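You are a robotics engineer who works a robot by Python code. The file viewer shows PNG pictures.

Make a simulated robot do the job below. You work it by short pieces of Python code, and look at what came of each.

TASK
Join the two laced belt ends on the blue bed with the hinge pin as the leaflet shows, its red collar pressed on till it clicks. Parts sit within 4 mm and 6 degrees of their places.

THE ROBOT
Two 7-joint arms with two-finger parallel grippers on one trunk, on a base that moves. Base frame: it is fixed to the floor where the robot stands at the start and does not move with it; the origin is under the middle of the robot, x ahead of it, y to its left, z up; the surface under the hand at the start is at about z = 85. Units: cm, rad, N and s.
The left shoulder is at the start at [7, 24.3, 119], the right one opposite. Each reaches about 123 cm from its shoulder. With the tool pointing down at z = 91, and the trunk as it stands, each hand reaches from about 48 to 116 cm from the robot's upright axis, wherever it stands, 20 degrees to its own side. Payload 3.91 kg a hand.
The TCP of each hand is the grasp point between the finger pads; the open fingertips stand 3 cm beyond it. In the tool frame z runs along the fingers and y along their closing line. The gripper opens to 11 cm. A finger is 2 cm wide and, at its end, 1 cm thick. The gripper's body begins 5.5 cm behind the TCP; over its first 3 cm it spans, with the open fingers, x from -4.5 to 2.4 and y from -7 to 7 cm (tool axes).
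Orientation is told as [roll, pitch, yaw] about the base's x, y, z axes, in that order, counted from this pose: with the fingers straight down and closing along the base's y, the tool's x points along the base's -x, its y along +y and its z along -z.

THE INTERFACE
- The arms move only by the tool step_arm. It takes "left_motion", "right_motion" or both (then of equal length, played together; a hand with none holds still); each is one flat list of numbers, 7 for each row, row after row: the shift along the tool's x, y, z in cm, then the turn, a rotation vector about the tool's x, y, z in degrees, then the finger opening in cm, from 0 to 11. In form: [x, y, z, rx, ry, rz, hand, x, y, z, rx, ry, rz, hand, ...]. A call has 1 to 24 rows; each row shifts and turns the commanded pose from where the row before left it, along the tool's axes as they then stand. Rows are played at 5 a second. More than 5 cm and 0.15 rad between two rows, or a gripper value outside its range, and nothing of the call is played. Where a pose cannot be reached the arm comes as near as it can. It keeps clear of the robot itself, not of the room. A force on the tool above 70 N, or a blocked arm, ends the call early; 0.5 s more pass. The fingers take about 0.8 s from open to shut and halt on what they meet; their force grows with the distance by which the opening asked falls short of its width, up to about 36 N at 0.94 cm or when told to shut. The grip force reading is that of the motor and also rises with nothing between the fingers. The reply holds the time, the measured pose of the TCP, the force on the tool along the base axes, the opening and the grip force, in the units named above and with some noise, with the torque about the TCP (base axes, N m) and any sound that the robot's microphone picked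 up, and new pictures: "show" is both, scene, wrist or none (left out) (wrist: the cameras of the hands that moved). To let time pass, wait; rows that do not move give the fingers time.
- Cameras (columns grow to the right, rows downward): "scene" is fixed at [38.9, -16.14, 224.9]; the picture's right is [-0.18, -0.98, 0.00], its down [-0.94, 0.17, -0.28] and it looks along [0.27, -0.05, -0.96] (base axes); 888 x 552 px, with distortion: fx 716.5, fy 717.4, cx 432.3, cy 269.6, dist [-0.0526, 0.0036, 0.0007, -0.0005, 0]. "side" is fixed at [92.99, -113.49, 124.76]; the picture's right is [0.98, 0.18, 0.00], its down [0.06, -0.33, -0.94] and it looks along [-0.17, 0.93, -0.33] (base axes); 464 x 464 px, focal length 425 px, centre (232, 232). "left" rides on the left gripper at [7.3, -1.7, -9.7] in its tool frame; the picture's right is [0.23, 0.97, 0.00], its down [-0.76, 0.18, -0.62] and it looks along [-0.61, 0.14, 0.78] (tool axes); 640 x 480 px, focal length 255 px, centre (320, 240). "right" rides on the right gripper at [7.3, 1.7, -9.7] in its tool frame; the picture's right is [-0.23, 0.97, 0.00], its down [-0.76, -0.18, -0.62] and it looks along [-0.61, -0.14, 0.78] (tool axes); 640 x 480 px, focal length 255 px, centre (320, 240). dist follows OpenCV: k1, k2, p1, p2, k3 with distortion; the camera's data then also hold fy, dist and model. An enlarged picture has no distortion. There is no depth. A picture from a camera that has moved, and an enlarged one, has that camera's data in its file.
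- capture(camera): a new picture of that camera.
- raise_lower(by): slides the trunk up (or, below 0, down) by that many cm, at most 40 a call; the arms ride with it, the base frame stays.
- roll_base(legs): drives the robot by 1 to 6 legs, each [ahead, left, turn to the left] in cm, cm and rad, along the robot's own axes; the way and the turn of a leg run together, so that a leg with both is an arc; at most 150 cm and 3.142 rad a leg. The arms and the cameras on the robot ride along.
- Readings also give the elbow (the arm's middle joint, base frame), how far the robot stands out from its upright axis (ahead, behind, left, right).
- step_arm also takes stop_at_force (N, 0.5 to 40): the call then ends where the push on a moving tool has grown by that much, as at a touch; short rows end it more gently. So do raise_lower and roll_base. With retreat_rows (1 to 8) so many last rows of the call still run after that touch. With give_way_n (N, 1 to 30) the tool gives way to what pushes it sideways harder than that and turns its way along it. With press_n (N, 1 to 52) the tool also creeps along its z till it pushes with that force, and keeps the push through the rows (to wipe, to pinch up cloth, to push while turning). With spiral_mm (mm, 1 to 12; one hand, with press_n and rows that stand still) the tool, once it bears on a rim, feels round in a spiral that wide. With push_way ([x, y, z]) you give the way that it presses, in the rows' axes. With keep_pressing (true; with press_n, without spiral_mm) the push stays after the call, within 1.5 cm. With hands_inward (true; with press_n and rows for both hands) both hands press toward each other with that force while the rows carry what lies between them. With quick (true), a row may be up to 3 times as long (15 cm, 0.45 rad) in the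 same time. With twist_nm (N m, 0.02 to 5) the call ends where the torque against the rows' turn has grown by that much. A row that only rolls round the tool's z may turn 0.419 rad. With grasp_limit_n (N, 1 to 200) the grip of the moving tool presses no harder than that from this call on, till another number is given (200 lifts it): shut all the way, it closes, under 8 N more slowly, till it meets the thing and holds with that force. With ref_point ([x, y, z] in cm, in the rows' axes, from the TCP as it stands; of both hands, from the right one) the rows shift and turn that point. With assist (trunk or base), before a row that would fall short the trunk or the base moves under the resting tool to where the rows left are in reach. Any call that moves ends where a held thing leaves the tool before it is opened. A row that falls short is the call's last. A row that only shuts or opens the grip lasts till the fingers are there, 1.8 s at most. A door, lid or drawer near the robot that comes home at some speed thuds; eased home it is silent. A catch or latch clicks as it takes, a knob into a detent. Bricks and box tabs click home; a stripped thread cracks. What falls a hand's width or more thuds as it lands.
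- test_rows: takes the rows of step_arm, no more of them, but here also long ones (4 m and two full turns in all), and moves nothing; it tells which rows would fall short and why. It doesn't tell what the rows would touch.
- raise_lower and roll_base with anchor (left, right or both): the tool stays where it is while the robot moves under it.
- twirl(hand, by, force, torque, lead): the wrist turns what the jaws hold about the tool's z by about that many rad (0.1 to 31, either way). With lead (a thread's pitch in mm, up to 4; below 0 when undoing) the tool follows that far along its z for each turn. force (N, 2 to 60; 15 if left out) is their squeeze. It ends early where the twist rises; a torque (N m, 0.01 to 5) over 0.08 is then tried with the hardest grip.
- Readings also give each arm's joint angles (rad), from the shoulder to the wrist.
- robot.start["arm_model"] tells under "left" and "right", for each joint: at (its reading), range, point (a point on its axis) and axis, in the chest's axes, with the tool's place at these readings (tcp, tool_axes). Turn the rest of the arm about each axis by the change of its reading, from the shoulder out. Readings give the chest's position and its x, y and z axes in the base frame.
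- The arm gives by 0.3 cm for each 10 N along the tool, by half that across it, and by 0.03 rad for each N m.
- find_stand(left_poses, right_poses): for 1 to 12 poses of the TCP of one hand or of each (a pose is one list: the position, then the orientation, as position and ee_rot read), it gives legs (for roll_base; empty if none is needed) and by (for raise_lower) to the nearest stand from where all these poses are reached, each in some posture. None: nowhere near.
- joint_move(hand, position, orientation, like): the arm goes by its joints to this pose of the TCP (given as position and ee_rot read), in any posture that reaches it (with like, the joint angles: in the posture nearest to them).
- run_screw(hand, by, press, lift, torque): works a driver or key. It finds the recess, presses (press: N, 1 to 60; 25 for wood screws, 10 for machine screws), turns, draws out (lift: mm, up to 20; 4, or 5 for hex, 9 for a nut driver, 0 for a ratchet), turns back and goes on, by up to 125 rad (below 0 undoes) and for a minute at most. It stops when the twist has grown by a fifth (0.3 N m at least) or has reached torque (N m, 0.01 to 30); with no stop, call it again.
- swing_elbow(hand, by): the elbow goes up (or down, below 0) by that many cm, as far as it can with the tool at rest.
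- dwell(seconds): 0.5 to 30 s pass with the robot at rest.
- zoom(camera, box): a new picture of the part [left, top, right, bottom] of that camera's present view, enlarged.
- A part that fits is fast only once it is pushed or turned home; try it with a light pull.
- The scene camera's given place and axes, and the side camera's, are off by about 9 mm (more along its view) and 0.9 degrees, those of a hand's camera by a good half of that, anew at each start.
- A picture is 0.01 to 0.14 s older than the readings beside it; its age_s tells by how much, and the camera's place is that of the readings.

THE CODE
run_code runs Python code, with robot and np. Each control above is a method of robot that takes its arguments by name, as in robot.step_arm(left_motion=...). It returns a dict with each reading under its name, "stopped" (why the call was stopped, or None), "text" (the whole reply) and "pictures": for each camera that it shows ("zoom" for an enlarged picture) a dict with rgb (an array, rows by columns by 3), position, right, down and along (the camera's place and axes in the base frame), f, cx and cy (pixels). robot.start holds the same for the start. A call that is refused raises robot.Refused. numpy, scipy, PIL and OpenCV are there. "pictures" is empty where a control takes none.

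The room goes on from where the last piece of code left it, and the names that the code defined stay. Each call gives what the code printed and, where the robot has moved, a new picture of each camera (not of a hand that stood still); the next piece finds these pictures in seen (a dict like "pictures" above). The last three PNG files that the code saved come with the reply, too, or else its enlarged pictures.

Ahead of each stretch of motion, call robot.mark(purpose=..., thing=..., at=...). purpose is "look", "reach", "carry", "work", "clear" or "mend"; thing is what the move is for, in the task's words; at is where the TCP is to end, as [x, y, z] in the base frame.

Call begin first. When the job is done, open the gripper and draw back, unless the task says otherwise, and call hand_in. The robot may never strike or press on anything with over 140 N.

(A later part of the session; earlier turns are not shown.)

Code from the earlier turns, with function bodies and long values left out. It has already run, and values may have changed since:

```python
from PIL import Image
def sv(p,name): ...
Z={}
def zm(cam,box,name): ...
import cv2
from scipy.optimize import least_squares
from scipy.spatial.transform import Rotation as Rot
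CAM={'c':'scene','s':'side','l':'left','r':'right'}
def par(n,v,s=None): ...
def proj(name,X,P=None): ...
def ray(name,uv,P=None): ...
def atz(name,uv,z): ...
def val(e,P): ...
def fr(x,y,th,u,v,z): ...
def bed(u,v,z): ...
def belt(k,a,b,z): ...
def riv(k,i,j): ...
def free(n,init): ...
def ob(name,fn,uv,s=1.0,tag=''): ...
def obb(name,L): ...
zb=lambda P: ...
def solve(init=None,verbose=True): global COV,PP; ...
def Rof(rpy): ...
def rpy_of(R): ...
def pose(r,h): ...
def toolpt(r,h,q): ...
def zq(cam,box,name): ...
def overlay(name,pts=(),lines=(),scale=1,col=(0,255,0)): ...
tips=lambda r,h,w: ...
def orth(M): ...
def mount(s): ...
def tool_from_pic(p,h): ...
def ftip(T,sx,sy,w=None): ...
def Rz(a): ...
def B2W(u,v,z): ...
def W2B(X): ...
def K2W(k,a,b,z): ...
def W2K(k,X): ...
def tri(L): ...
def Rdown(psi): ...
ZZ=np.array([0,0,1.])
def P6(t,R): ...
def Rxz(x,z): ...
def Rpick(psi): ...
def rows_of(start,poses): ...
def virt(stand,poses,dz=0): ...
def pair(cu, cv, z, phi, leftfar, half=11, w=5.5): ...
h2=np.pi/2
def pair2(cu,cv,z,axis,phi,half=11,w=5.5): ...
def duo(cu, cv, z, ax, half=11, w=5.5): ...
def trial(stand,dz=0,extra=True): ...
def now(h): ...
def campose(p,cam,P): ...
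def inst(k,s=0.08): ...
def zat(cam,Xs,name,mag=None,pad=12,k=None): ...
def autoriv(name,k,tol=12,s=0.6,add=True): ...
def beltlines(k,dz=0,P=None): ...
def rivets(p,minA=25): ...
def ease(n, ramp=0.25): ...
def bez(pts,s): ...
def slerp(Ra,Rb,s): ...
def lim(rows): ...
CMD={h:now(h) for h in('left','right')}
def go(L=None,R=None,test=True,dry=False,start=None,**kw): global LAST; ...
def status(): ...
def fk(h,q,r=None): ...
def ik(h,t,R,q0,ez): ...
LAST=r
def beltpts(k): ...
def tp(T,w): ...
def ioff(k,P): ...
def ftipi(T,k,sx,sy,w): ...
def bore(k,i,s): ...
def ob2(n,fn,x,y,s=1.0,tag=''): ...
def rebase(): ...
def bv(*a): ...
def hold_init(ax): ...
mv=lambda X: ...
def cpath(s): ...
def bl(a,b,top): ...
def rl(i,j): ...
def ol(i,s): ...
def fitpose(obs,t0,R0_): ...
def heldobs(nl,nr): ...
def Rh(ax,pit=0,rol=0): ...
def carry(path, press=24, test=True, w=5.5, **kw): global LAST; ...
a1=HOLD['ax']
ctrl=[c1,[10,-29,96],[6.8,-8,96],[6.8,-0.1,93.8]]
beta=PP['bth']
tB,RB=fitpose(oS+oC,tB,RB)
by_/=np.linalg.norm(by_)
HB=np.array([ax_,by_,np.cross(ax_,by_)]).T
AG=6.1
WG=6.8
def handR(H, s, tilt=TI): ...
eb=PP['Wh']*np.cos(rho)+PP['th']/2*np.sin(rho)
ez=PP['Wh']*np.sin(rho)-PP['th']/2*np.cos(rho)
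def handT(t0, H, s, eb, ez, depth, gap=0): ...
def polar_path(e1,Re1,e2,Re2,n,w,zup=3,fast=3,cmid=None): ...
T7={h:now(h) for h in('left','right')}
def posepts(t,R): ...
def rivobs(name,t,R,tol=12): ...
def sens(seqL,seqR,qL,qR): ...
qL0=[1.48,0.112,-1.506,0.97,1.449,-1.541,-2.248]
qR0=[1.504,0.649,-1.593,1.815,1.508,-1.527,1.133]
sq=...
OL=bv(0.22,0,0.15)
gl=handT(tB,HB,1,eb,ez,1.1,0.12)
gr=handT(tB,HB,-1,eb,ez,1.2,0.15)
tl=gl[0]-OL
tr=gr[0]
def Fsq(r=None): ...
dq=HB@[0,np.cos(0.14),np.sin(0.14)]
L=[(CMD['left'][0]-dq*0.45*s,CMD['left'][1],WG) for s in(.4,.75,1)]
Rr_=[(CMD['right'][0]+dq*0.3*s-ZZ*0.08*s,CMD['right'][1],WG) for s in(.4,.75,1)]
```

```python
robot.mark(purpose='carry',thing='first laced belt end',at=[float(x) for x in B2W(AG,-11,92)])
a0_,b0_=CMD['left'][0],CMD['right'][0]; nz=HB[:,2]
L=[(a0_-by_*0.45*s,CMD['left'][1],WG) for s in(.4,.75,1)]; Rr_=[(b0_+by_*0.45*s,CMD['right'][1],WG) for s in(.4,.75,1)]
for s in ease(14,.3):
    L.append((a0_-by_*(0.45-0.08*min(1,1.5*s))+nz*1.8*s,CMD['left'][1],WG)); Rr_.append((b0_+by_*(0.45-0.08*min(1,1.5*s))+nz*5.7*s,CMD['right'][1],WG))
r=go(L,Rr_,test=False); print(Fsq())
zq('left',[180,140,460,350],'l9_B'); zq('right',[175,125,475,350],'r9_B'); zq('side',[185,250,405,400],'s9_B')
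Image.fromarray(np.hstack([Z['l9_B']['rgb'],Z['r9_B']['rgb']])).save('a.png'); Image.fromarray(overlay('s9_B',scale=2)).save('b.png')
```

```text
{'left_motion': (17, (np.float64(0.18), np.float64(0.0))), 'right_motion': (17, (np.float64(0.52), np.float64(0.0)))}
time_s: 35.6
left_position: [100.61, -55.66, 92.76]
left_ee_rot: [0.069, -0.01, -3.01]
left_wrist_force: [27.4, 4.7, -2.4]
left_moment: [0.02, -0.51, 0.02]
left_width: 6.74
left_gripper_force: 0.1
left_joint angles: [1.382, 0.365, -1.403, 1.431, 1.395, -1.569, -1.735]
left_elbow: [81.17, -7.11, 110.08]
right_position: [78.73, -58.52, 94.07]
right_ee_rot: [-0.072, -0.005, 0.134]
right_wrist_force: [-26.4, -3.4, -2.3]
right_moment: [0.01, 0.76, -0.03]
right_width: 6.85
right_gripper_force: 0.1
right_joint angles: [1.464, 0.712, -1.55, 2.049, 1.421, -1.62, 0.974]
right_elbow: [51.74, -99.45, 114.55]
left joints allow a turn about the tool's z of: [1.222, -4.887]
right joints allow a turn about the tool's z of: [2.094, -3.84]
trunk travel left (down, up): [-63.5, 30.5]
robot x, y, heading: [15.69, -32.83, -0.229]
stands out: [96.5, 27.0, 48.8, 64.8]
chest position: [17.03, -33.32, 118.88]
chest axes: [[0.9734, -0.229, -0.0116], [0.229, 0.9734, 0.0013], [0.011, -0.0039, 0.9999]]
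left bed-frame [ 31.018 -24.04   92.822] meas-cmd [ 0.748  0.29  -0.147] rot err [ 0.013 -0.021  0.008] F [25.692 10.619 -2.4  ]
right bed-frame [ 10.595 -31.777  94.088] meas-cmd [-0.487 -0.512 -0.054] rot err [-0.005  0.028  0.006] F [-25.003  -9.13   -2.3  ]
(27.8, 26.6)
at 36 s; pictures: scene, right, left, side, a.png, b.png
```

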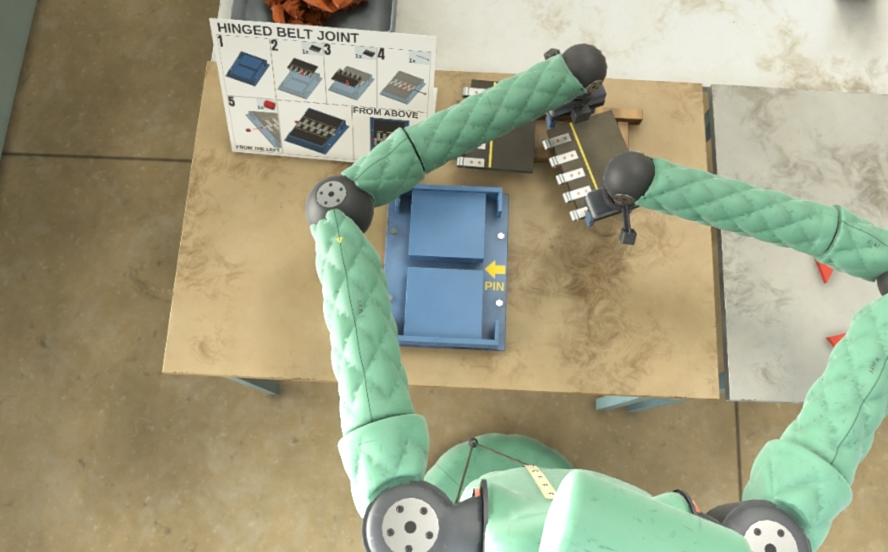

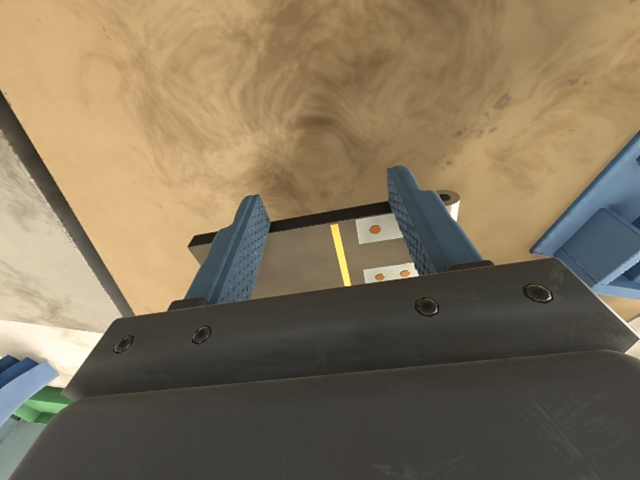

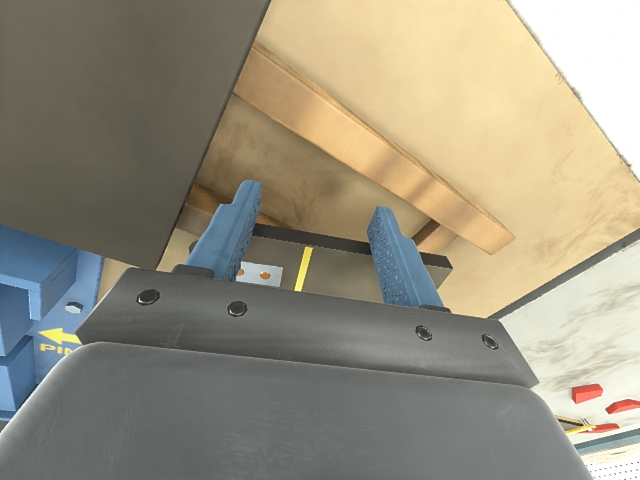

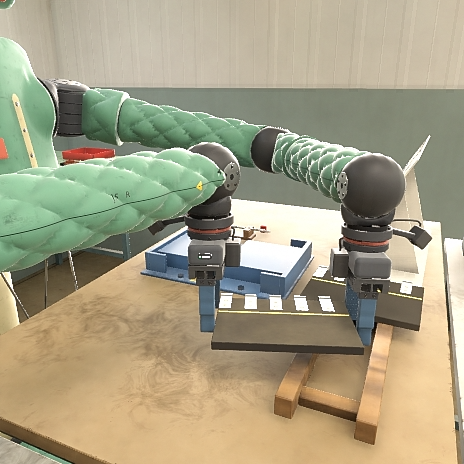

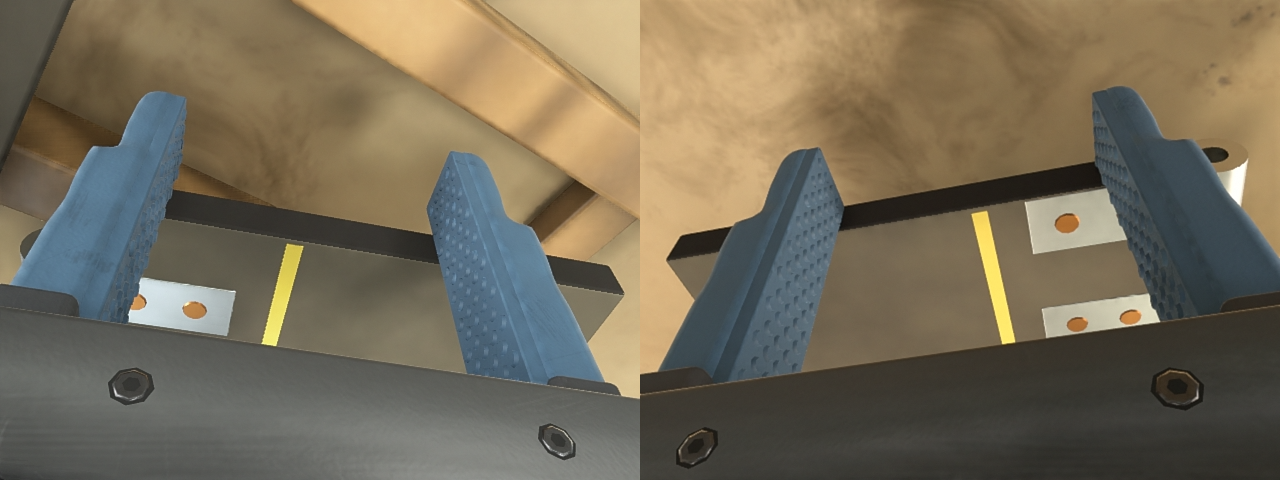

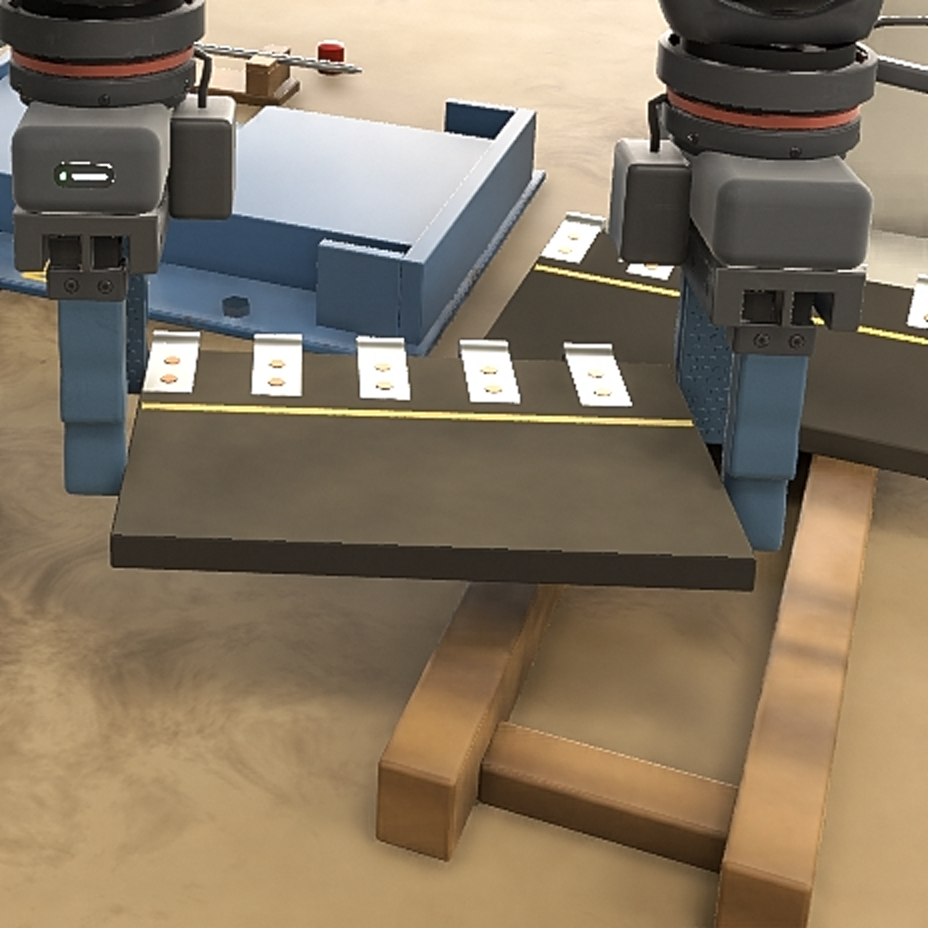

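```python
def heldobs(nl,nr): return [(nl,bl('a1','Wh',0),(610,265)),(nl,bl('a1','Wh',1),(625,295)),(nl,rl(4,1),(194.5,310.5))],[(nr,bl('a1','-Wh',0),(39.5,235)),(nr,bl('a1','-Wh',1),(26,260)),(nr,rl(0,1),(427,223.5)),(nr,rl(1,1),(437.5,325)),(nr,rl(1,0),(490.5,317.5)),(nr,ol(0,-1),(573,155))]
oL,oR=heldobs('l9_B','r9_B')
oS9=[('s9_B',rl(i,j),(x/2,y/2)) for i,j,x,y in[(0,0,172,360),(0,1,169,379),(1,0,277.5,363),(1,1,277,382),(2,0,383.5,366),(2,1,384.5,385)]]+[('s9_B',bl(a,b,t),(x/2,y/2)) for a,b,t,x,y in[('a1','-Wh',1,109.5,535),('a1','-Wh',0,110.5,567),('a1','Wh',1,756,559),('a1','Wh',0,753,592)]]
for o in(oL+oR,oS9,oL+oR+oS9):
    tH,RH=fitpose(o,tB+[0,0,3.7],HB); print(W2B(tH),np.degrees(Rot.from_matrix(Rz(-beta)@RH).as_euler('ZYX')))
def rigid_path(tH,RH,tG,RG,mids,S,squeeze=0.0,rot_s=lambda s:s):
    # carries the belt frame (tH,RH) to (tG,RG); mids: control points for its hold middle
    m=np.array([AG,0,0]); c0=tH+RH@m; c1=tG+RG@m; L=[];Rr_=[]
    for s in S:
        c=bez([c0]+mids+[c1],s); Q=slerp(RH,RG,rot_s(s))@RH.T; d=Q@RH[:,1]*squeeze/2*min(1,s*25)
        L.append((c+Q@(CMD['left'][0]-c0)-d,Q@CMD['left'][1],WG)); Rr_.append((c+Q@(CMD['right'][0]-c0)+d,Q@CMD['right'][1],WG))
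    return L,Rr_
ZH=91.6
tG,RG=B2W(-0.05,0,ZH),Rz(beta); mids=[B2W(11,-24,92.8),B2W(6.1,-9,92.8)]
L,Rr_=rigid_path(tH,RH,tG,RG,mids,np.linspace(0,1,21))
sn=sens(L,Rr_,LAST['left_joint angles'],LAST['right_joint angles']); print(sn[:,[0,1,2,3]].T)
for a,b in list(zip(L,Rr_))[::2]: print(W2B(a[0]),W2B(a[0]+a[1]@[10,-1.7,-12]),W2B(b[0]))
```

```text
fit rms 1.8242722802683078
[ 18.582 -22.205  91.289] [-69.081  -3.336  -0.012]
fit rms 0.208363339601684
[ 18.82 -22.15  91.24] [-70.051  -4.079   0.453]
fit rms 1.5782440947980727
[ 18.636 -22.181  91.227] [-69.203  -3.744   0.014]
[[ -0.022  -0.092  -0.158  -0.216  -0.266  -0.306  -0.336  -0.356  -0.365  -0.365  -0.356  -0.337  -0.309  -0.27   -0.219  -0.155  -0.077   0.015   0.12
    0.235]
 [ 11.074  11.468  11.687  11.749  11.674  11.479  11.179  10.789  10.321   9.783   9.183   8.526   7.817   7.059   6.254   5.405   4.514   3.587   2.628
    1.644]
 [ -0.195  -0.131  -0.067  -0.005   0.05    0.098   0.136   0.164   0.182   0.188   0.185   0.171   0.149   0.118   0.08    0.033  -0.019  -0.076  -0.135
   -0.191]
 [-11.3   -11.649 -11.816 -11.821 -11.683 -11.419 -11.046 -10.578 -10.029  -9.408  -8.725  -7.988  -7.202  -6.373  -5.505  -4.603  -3.671  -2.716  -1.742
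   -0.759]]
[ 30.27 -24.33  92.97] [ 39.183 -18.359 104.451] [ 11.082 -31.264  94.143]
[ 26.99  -21.741  93.25 ] [ 35.187 -14.781 104.707] [  8.784 -30.941  94.498]
[ 23.873 -18.654  93.467] [ 31.24  -10.799 104.908] [  6.915 -29.984  94.776]
[ 20.928 -15.187  93.621] [ 27.364  -6.542 105.055] [  5.466 -28.482  94.975]
[ 18.165 -11.457  93.712] [ 23.582  -2.141 105.148] [  4.426 -26.522  95.094]
[15.598 -7.578 93.741] [ 19.92    2.281 105.186] [  3.781 -24.194  95.134]
[13.238 -3.666 93.707] [ 16.41    6.602 105.17 ] [  3.516 -21.588  95.094]
[11.101  0.169 93.609] [ 13.081  10.703 105.099] [  3.617 -18.799  94.973]
[ 9.203  3.815 93.449] [  9.969  14.47  104.972] [  4.066 -15.921  94.773]
[ 7.56   7.166 93.224] [  7.106  17.794 104.788] [  4.845 -13.05   94.493]
[ 6.19  10.113 92.936] [  4.528  20.568 104.547] [  5.937 -10.287  94.133]
at 36 s; pictures: none, as the robot has not moved
```

```python
tH=B2W(18.75,-22.17,91.25); RH=Rz(beta)@Rot.from_euler('ZYX',[-69.8,-4.0,0.3],degrees=True).as_matrix()
S1=0.42*ease(24,.12); S2=0.42+0.58*(0.75*ease(24,.12)+0.25*ease(24,.12)**2)
PL,PR=rigid_path(tH,RH,tG,RG,mids,np.r_[S1,S2],squeeze=0.3)
print(sens(PL,PR,LAST['left_joint angles'],LAST['right_joint angles'])[:,1])
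r=go(PL[:24],PR[:24]); print(Fsq())
zq('left',[180,140,460,350],'l10_B'); zq('right',[175,125,475,350],'r10_B')
print(rivets(Z['l9_B']),rivets(Z['l10_B'])); print(rivets(Z['r9_B']),rivets(Z['r10_B']))
Image.fromarray(np.hstack([Z['l10_B']['rgb'],Z['r10_B']['rgb']])).save('a.png')
```

```text
[2.752 4.159 4.205 4.263 4.311 4.35  4.378 4.398 4.41  4.413 4.408 4.396 4.377 4.351 4.319 4.281 4.238 4.189 4.135 4.076 4.013 2.649 1.264 1.308 2.731 4.106
 4.128 4.136 4.13  4.108 4.07  4.015 3.941 3.849 3.736 3.601 3.444 3.264 3.058 2.827 2.57  2.285 1.971 1.63  1.259 0.623 0.234]
{'left_motion': (24, (np.float64(0.89), np.float64(0.023))), 'right_motion': (24, (np.float64(0.45), np.float64(0.023)))}
time_s: 40.8
left_position: [91.13, -39.08, 93.53]
left_ee_rot: [0.041, -0.024, -2.502]
left_wrist_force: [24.8, 20.4, -3.7]
left_moment: [0.46, -0.52, -0.17]
left_width: 6.75
left_gripper_force: 0.0
left_joint angles: [1.332, 0.695, -1.375, 1.874, 1.403, -1.611, -1.117]
left_elbow: [77.12, 9.98, 109.22]
right_position: [73.42, -52.27, 95.2]
right_ee_rot: [-0.046, 0.011, 0.639]
right_wrist_force: [-25.4, -20.5, -2.0]
right_moment: [-0.54, 0.67, -0.09]
right_width: 6.85
right_gripper_force: 0.1
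right_joint angles: [1.477, 0.661, -1.557, 2.164, 1.443, -1.609, 0.632]
right_elbow: [53.55, -97.7, 114.78]
left joints allow a turn about the tool's z of: [1.745, -4.189]
right joints allow a turn about the tool's z of: [2.443, -3.491]
trunk travel left (down, up): [-63.5, 30.5]
robot x, y, heading: [15.69, -32.83, -0.229]
stands out: [80.5, 27.0, 64.6, 62.2]
chest position: [17.01, -33.22, 119.0]
chest axes: [[0.9733, -0.2291, -0.0105], [0.2291, 0.9734, -0.0005], [0.0104, -0.002, 0.9999]]
left bed-frame [ 18.167 -10.039  93.535] meas-cmd [ 0.701  0.754 -0.124] rot err [ 0.02  -0.009  0.002] F [19.699 25.361 -3.7  ]
right bed-frame [  3.954 -26.769  95.132] meas-cmd [-0.406 -0.755  0.037] rot err [-0.024  0.023  0.002] F [-20.262 -25.59   -2.   ]
(32.1, 32.6)
[(138.50581395348837, 302.9360465116279, 172), (194.93564356435644, 310.3217821782178, 303)] [(326.9074074074074, 140.5, 27), (138.72155688622755, 302.84730538922156, 167), (194.81147540983608, 310.00491803278686, 305)]
[(427.4321608040201, 223.19597989949747, 398), (490.7170542635659, 317.3139534883721, 258), (437.55058365758754, 324.4027237354086, 257)] [(341.5833333333333, 223.0462962962963, 216), (427.01807228915663, 223.2542168674699, 415), (490.71985815602835, 318.0886524822695, 282), (437.4194139194139, 325.1336996336996, 273)]
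at 41 s; pictures: scene, right, left, side, a.png
```

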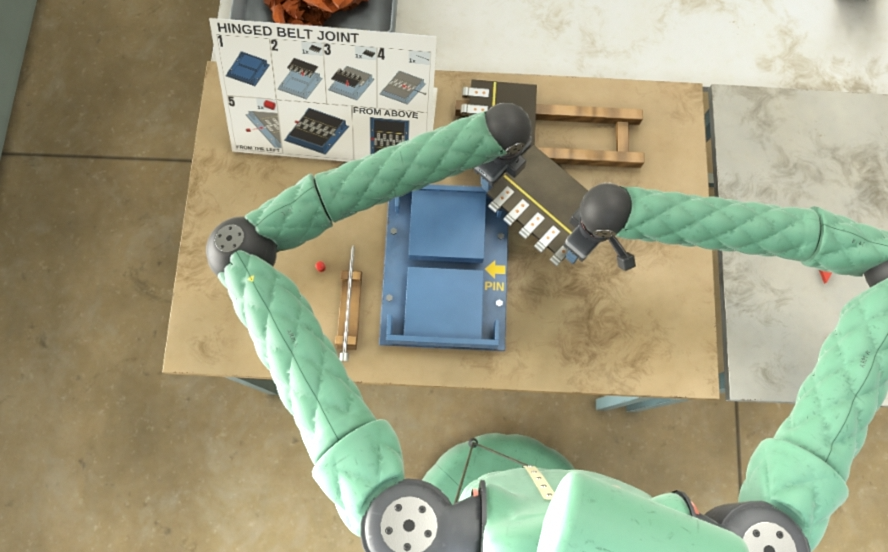

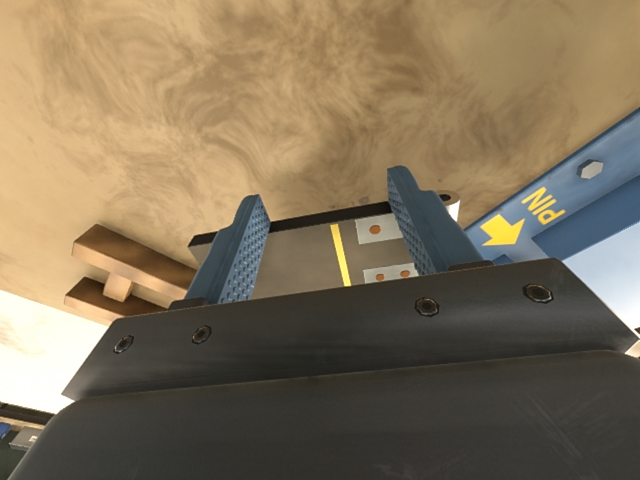

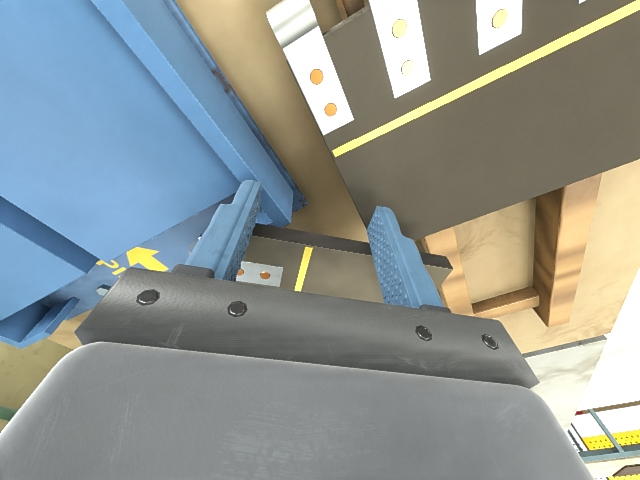

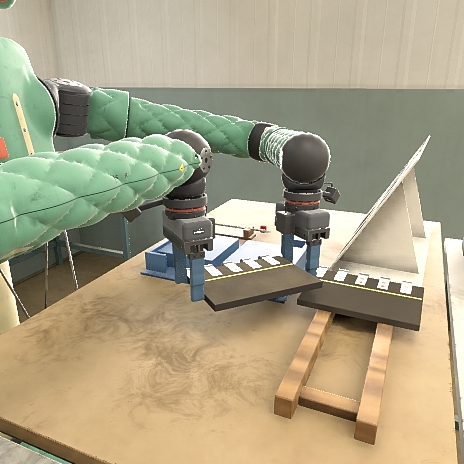

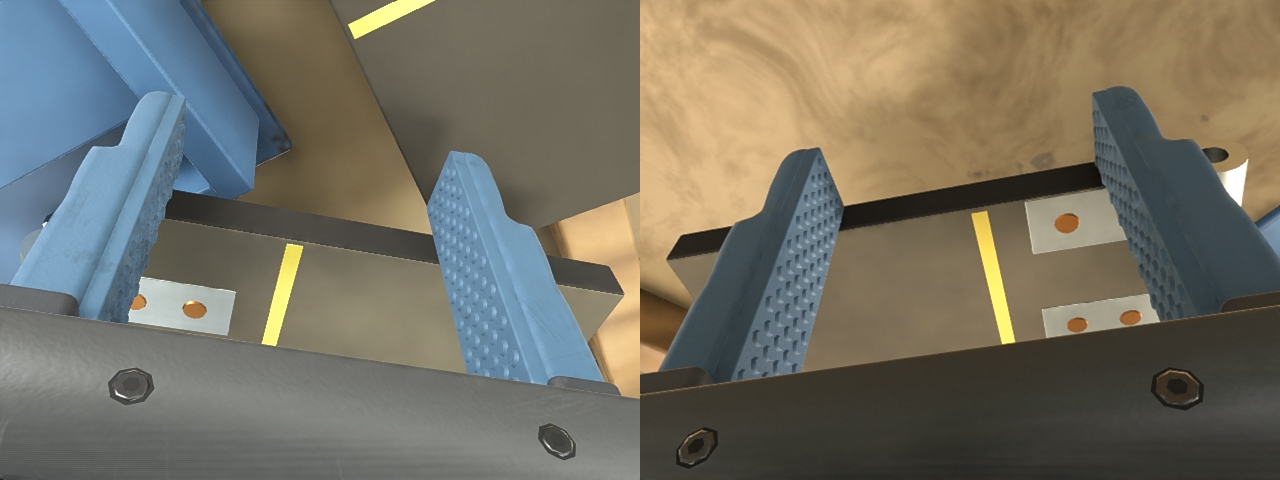

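```python
up=lambda P:[(t+ZZ*0.35*(i+1)/24,R,w) for i,(t,R,w) in enumerate(P)]
r=go(up(PL[24:]),up(PR[24:])); print(Fsq())
T11={h:now(h) for h in('left','right')}
zq('left',[170,100,510,355],'l11_B'); zq('right',[135,85,495,355],'r11_B'); zq('side',[200,200,330,320],'s11_B'); zq('scene',[370,175,520,285],'c11_B')
bp=[bed(su+u,sv_+v,z)(PP) for su in('','-') for sv_ in('','-') for u,v,z in[('Lo','Wo','hw'),('Lc','Wo','hw'),('Lc','Wo','hp'),('Lc','Wi','hw'),('g','Wb','hb'),('ub','vb','hbo'),('Lp','Wp','hp')]]
pp=posepts(tG+ZZ*0.35,RG)
Image.fromarray(overlay('l11_B',bp+pp,scale=2)).save('a.png');Image.fromarray(overlay('r11_B',bp+pp,scale=2)).save('b.png')
Image.fromarray(np.vstack([overlay('c11_B',bp+pp),cv2.resize(overlay('s11_B',bp+pp,scale=2),(888,888))])).save('c.png')
```

```text
{'left_motion': (24, (np.float64(1.15), np.float64(0.039))), 'right_motion': (24, (np.float64(0.96), np.float64(0.039)))}
time_s: 46.0
left_position: [84.05, -16.09, 92.93]
left_ee_rot: [0.002, -0.017, -1.802]
left_wrist_force: [7.5, 35.6, -3.0]
left_moment: [0.59, -0.07, -0.25]
left_width: 6.75
left_gripper_force: 0.4
left_joint angles: [1.232, 1.145, -1.309, 2.166, 1.428, -1.59, -0.571]
left_elbow: [62.82, 30.13, 111.41]
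right_position: [79.11, -37.48, 94.6]
right_ee_rot: [-0.004, 0.011, 1.338]
right_wrist_force: [-8.1, -35.2, -1.5]
right_moment: [-0.92, 0.23, 0.11]
right_width: 6.85
right_gripper_force: 0.1
right_joint angles: [1.485, 0.367, -1.574, 1.953, 1.471, -1.574, 0.016]
right_elbow: [63.7, -85.59, 114.55]
left joints allow a turn about the tool's z of: [2.443, -3.491]
right joints allow a turn about the tool's z of: [3.142, -2.967]
trunk travel left (down, up): [-63.5, 30.5]
robot x, y, heading: [15.69, -32.83, -0.229]
stands out: [69.5, 27.0, 81.1, 46.7]
chest position: [16.97, -32.72, 119.02]
chest axes: [[0.9734, -0.229, -0.0096], [0.229, 0.9734, -0.0032], [0.01, 0.0009, 0.9999]]
left bed-frame [ 6.27  10.923 93.12 ] meas-cmd [ 0.21   1.    -0.074] rot err [ 0.021  0.003 -0.004] F [-0.524 36.378 -3.   ]
right bed-frame [  6.335 -11.099  94.503] meas-cmd [ 0.31  -0.925  0.024] rot err [-0.038  0.004 -0.004] F [ -0.149 -36.12   -1.5  ]
(36.4, 36.1)
at 46 s; pictures: scene, right, left, side, a.png, b.png, c.png
```

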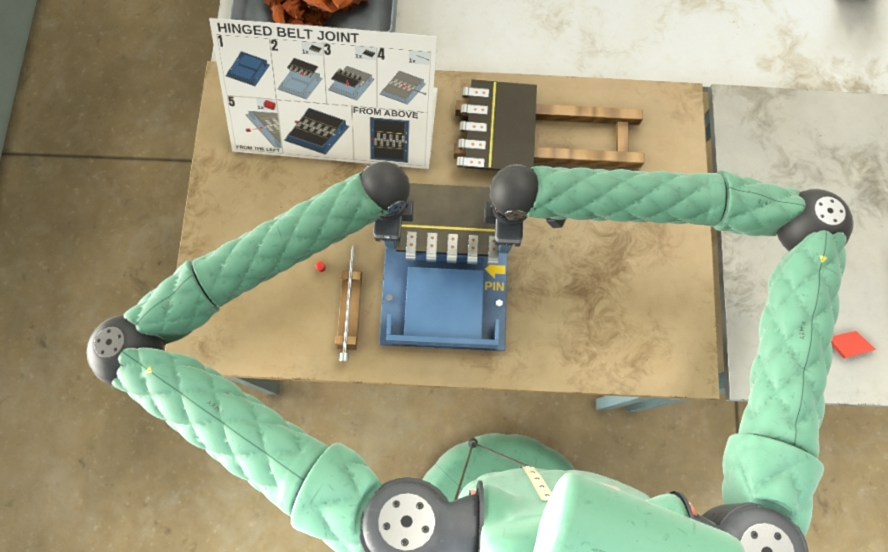

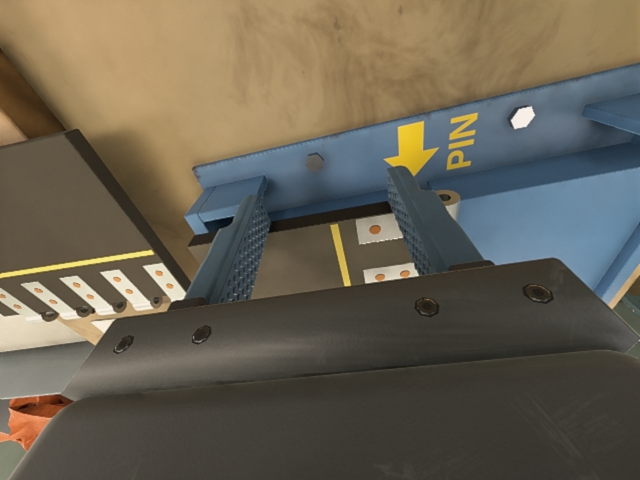

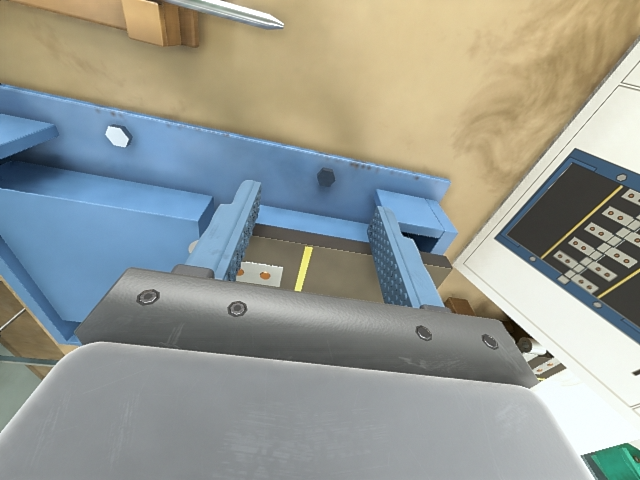

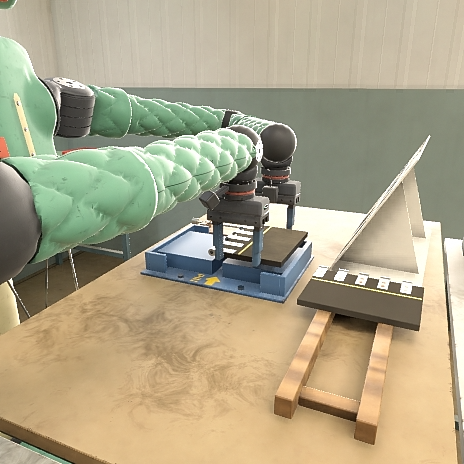

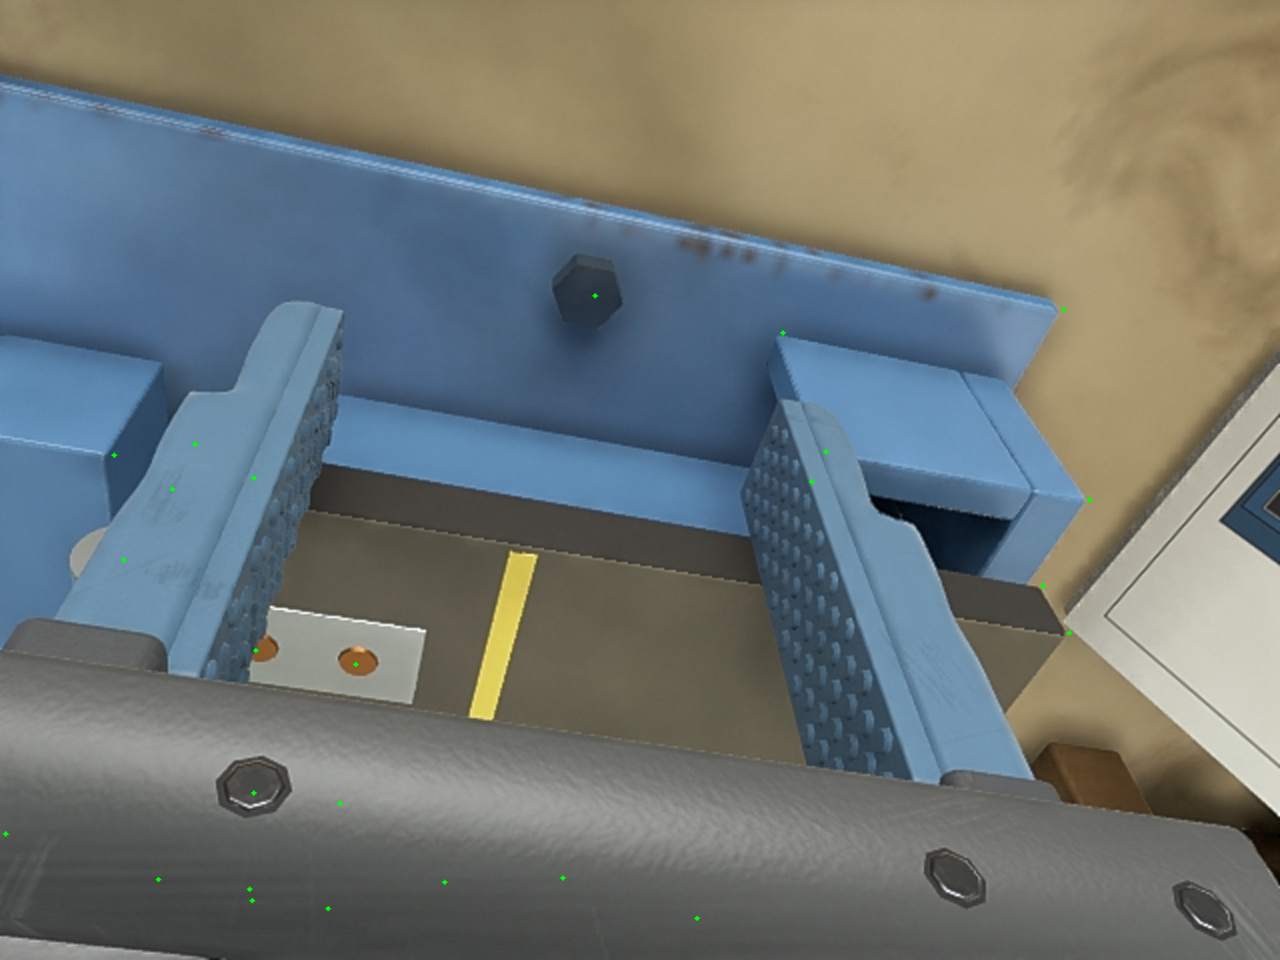

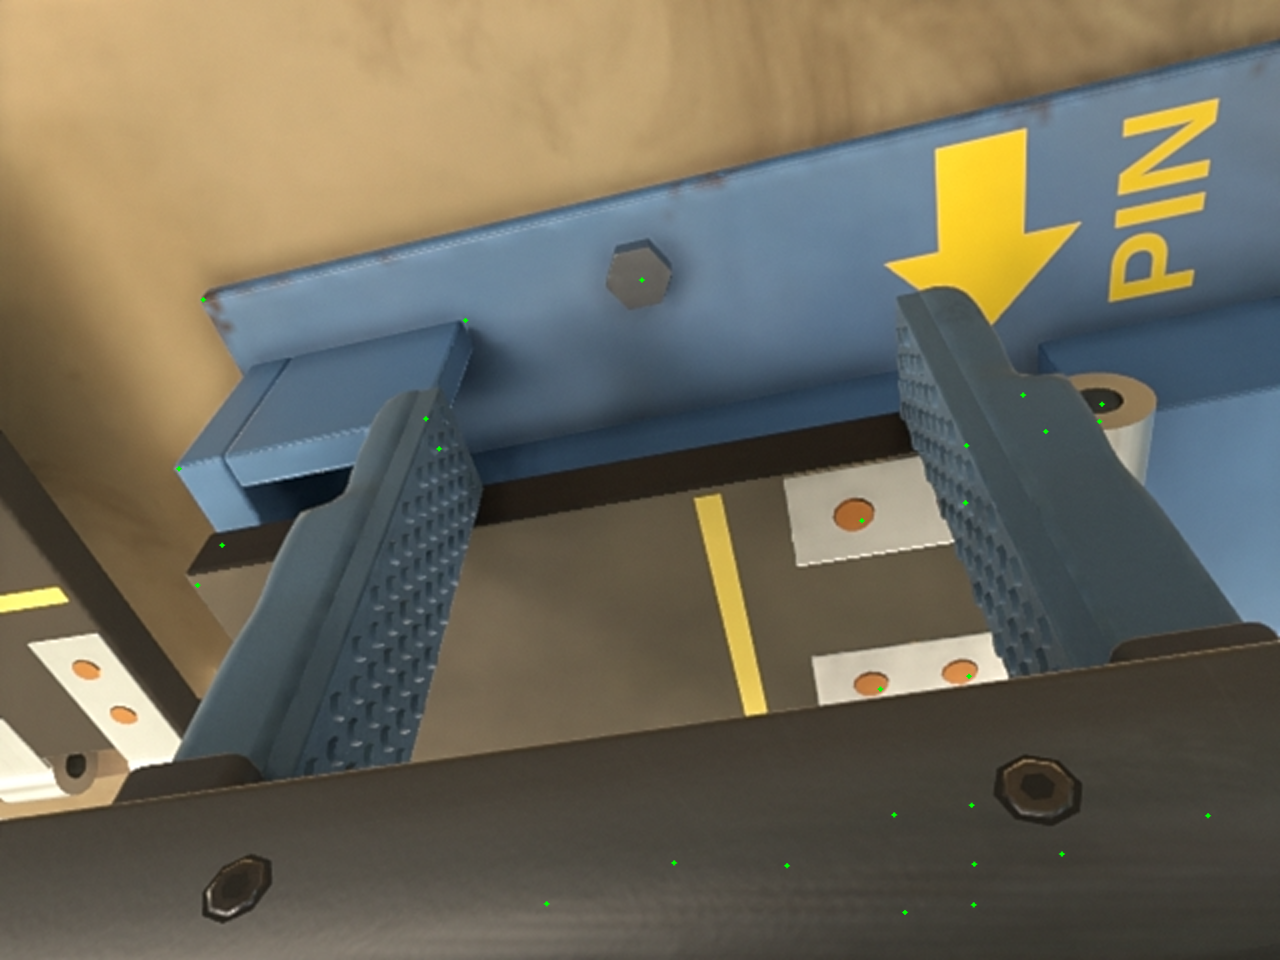

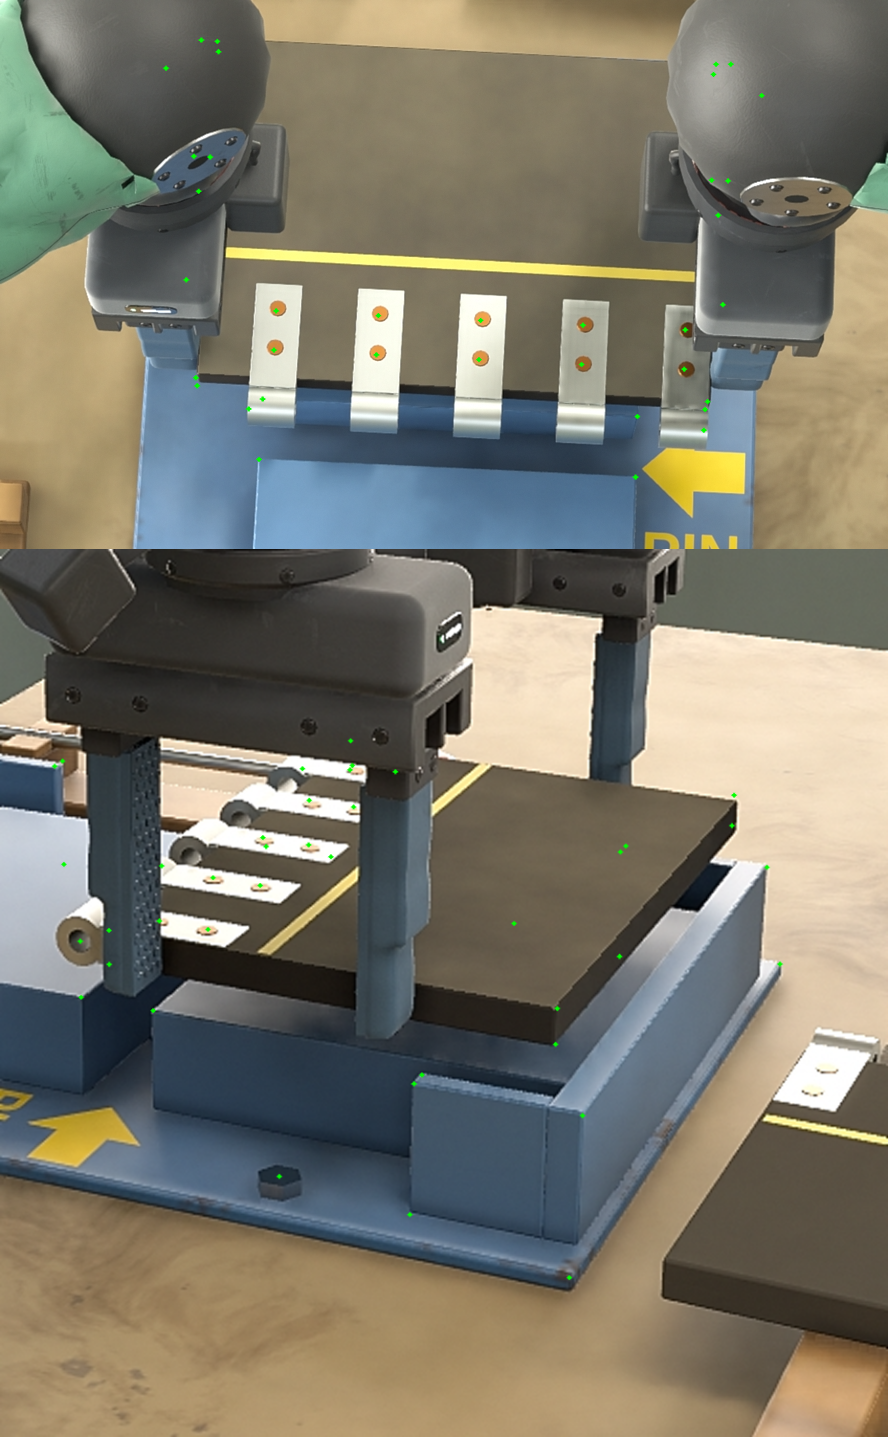

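```python
def fitrel(obs,bedobs,t0,R0_,hs=(0.2,0.003),prior=None):
    groups=sorted({n[0] for n,_,_ in obs+bedobs})
    def pj(n,X,x):
        k=6+6*groups.index(n[0]); p=Z[n]; t,R=campose(p,CAM[n[0]],PP); t=t+x[k:k+3]; R=R@Rot.from_rotvec(x[k+3:k+6]).as_matrix()
        q=(X-t)@R; return np.array([p['cx']+p['f']*q[0]/q[2],p['cy']+p['f']*q[1]/q[2]])
    def f(x):
        R=R0_@Rot.from_rotvec(x[3:6]).as_matrix()
        r=[pj(n,t0+x[:3]+R@q,x)-np.array(uv) for n,q,uv in obs]+[pj(n,X,x)-np.array(uv) for n,X,uv in bedobs]
        for i,g in enumerate(groups):
            st,sr=hs if g in'lr' else (0.03,0.0001); r+=[x[6+6*i:9+6*i]/st,x[9+6*i:12+6*i]/sr]
        if prior is not None: r.append(x[:6]/np.array(prior))
        return np.concatenate(r)
    S=least_squares(f,np.zeros(6+6*len(groups)),loss='soft_l1',f_scale=2,x_scale='jac'); sd=np.sqrt(np.diag(np.linalg.pinv(S.jac.T@S.jac)))
    print('rms',np.sqrt((S.fun[:2*len(obs+bedobs)]**2).mean()),'sd',sd[:6],{g:Rz(-beta)@S.x[6+6*i:9+6*i] for i,g in enumerate(groups)})
    return t0+S.x[:3],R0_@Rot.from_rotvec(S.x[3:6]).as_matrix()
def bo(n,L,k=2): return [(n,bed(u,v,z)(PP),(x/k,y/k)) for u,v,z,x,y in L]
def eo(n,L,k=2): return [(n,bl(a,b,t),(x/k,y/k)) for a,b,t,x,y in L]
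o=eo('l11_B',[('a1','Wh',0,1041,587),('a1','Wh',1,1065,636)])+[('l11_B',rl(4,1),(358/2,661.5/2))]+eo('r11_B',[('a1','-Wh',0,211,533),('a1','-Wh',1,186,576)])+[('r11_B',rl(0,1),(854/2,515/2)),('r11_B',rl(1,1),(871/2,684/2)),('r11_B',rl(1,0),(960/2,672/2)),('r11_B',ol(0,-1),(1097/2,401/2))]
o+=[x for x in rivobs('c11_B',tG+ZZ*.35,RG) if x[1][1]>-8]
ks=888/464
o+=eo('s11_B',[('a1','-Wh',1,557,1009-549),('a1','-Wh',0,556,1045-549),('a1','Wh',1,738,800-549)],ks)+[('s11_B',q,(x/ks,(y-549)/ks)) for q,x,y in[(ol(0,-1),80,941),(rl(0,1),207.5,931),(rl(1,1),261,887.5),(rl(1,0),213,880.5),(rl(2,1),310,848),(rl(2,0),264.5,841)]]
b=bo('l11_B',[('ub','vb','hbo',587,297),('Lp','Wp','hp',1057,313),('Lo','Wo','hw',1085,501),('Lc','Wo','hp',777,334),('-g','Wb','hb',105,455),('-g','Wb','hp',163,362)])+bo('r11_B',[('ub','-vb','hbo',638.5,278.5),('Lp','-Wp','hp',203,297),('Lo','-Wo','hw',178,468),('Lc','-Wo','hp',463,319),('-g','-Wb','hp',1040,343)])+bo('c11_B',[('-g','Wb','hb',258,459.5),('-g','-Wb','hb',637,477)],1)+bo('s11_B',[('ub','-vb','hbo',279.5,1176-549),('Lo','-Wo','hw',583,1115-549),('Lo','Wo','hw',767,866-549),('g','-Wb','hb',153,1011-549)],ks)
tH,RH=fitrel(o,b,tG+ZZ*.35,RG); print(W2B(tH),np.degrees(Rot.from_matrix(Rz(-beta)@RH).as_euler('ZYX')))
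for a in('a0','a1'):
    for bb in('Wh','-Wh'): print(a,bb,W2B(tH+RH@bl(a,bb,0)))
```

```text
rms 0.49790995311007513 sd [0.016 0.02  0.03  0.003 0.002 0.002] {'c': array([ 0.009,  0.004, -0.002]), 'l': array([ 0.123, -0.037, -0.049]), 'r': array([-0.079,  0.045,  0.037]), 's': array([ 0.003, -0.001, -0.015])}
[ 0.061 -0.038 91.832] [-0.502 -0.175 -0.564]
a0 Wh [ 1.15   9.878 91.187]
a0 -Wh [ 0.975 -9.982 91.383]
a1 Wh [15.136  9.755 91.23 ]
a1 -Wh [ 14.961 -10.105  91.425]
at 46 s; pictures: none, as the robot has not moved
```

```python
tG=B2W(-0.04,0,90.55)
L,Rr_=rigid_path(tH,RH,tG,RG,[],ease(5,.3),squeeze=-0.2)
r=go(L,Rr_,test=False); print(Fsq())
def track(n0,n1,uv,X0,X1,hw=9,sr=9):
    # finds in picture n1 the patch that picture n0 shows at uv; X0, X1: the point's place then and (expected) now
    g=lambda n: cv2.GaussianBlur(Z[n]['rgb'].astype(np.float32),(0,0),0.8)
    pr=np.array(uv)+proj(n1,X1)-proj(n0,X0)
    T=cv2.getRectSubPix(g(n0),(2*hw+1,)*2,(float(uv[0]-.5),float(uv[1]-.5))); S=cv2.getRectSubPix(g(n1),(2*(hw+sr)+1,)*2,(float(pr[0]-.5),float(pr[1]-.5)))
    m=cv2.matchTemplate(S,T,cv2.TM_CCOEFF_NORMED); j,i=np.unravel_index(m.argmax(),m.shape)
    if m.max()<0.85 or min(i,j)==0 or max(i,j)==2*sr: return None
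    sub=lambda a,b,c:(a-c)/(2*(a-2*b+c))
    return (pr[0]+i-sr+sub(*m[j,i-1:i+2]),pr[1]+j-sr+sub(*m[j-1:j+2,i]))
BOX={'l':('left',[170,100,510,355]),'r':('right',[135,85,495,355]),'s':('side',[200,200,330,320]),'c':('scene',[370,175,520,285])}
def remeasure(tag,o,b,t0,R0_,t1,R1):
    for g,(cam,box) in BOX.items(): zq(cam,box,g+tag)
    o2=[(n[0]+tag,q,track(n,n[0]+tag,uv,t0+R0_@q,t1+R1@q)) for n,q,uv in o]; b2=[(n[0]+tag,X,track(n,n[0]+tag,uv,X,X,hw=12)) for n,X,uv in b]
    o2=[x for x in o2 if x[2]]; b2=[x for x in b2 if x[2]]; print(len(o2),'of',len(o),len(b2),'of',len(b))
    t,R=fitrel(o2,b2,t1,R1); print(W2B(t),np.degrees(Rot.from_matrix(R1.T@R).as_euler('ZYX')))
    for a in('a0','a1'):
        for bb in('Wh','-Wh'): print(a,bb,W2B(t+R@bl(a,bb,0)))
    return t,R,o2,b2
M11=(o,b,tH,RH)
tH,RH,o2,b2=remeasure('12_B',*M11,tG,RG)
Image.fromarray(np.hstack([Z['l12_B']['rgb'],Z['r12_B']['rgb']])).save('a.png')
```

```text
{'left_motion': (5, (np.float64(0.31), np.float64(0.003))), 'right_motion': (5, (np.float64(0.35), np.float64(0.003)))}
time_s: 47.4
left_position: [83.97, -15.85, 91.89]
left_ee_rot: [-0.003, -0.008, -1.793]
left_wrist_force: [6.3, 32.3, -3.5]
left_moment: [0.59, -0.18, -0.36]
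left_width: 6.75
left_gripper_force: 0.0
left_joint angles: [1.218, 1.143, -1.316, 2.164, 1.41, -1.588, -0.562]
left_elbow: [62.55, 29.95, 111.0]
right_position: [79.08, -37.41, 93.13]
right_ee_rot: [0.002, -0.004, 1.347]
right_wrist_force: [-6.3, -32.8, -1.5]
right_moment: [-0.8, 0.27, 0.13]
right_width: 6.85
right_gripper_force: 0.7
right_joint angles: [1.468, 0.368, -1.581, 1.95, 1.457, -1.557, 0.005]
right_elbow: [63.69, -85.29, 113.7]
left joints allow a turn about the tool's z of: [2.443, -3.491]
right joints allow a turn about the tool's z of: [3.142, -2.967]
trunk travel left (down, up): [-63.5, 30.5]
robot x, y, heading: [15.69, -32.83, -0.229]
stands out: [69.5, 27.0, 81.1, 46.8]
chest position: [16.97, -32.72, 119.02]
chest axes: [[0.9734, -0.229, -0.0096], [0.229, 0.9734, -0.0031], [0.0101, 0.0008, 0.9999]]
left bed-frame [ 5.964 11.077 91.919] meas-cmd [ 0.089  0.979 -0.074] rot err [ 0.023  0.006 -0.005] F [-0.968 32.894 -3.5  ]
right bed-frame [  6.219 -11.083  93.255] meas-cmd [ 0.198 -0.874  0.176] rot err [-0.034  0.005 -0.003] F [  1.078 -33.382  -1.5  ]
(32.9, 33.4)
21 of 26 14 of 17
rms 0.7404466890963166 sd [0.019 0.025 0.035 0.003 0.004 0.002] {'c': array([ 0.003,  0.004, -0.004]), 'l': array([ 0.234, -0.054,  0.023]), 'r': array([ 0.032,  0.117, -0.068]), 's': array([ 0.009,  0.004, -0.015])}
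[-0.041  0.059 90.609] [0.042 0.241 0.456]
a0 Wh [ 0.95   9.995 90.133]
a0 -Wh [ 0.963 -9.866 89.975]
a1 Wh [14.936 10.005 90.075]
a1 -Wh [14.95  -9.856 89.917]
at 47 s; pictures: scene, right, left, side, a.png
```

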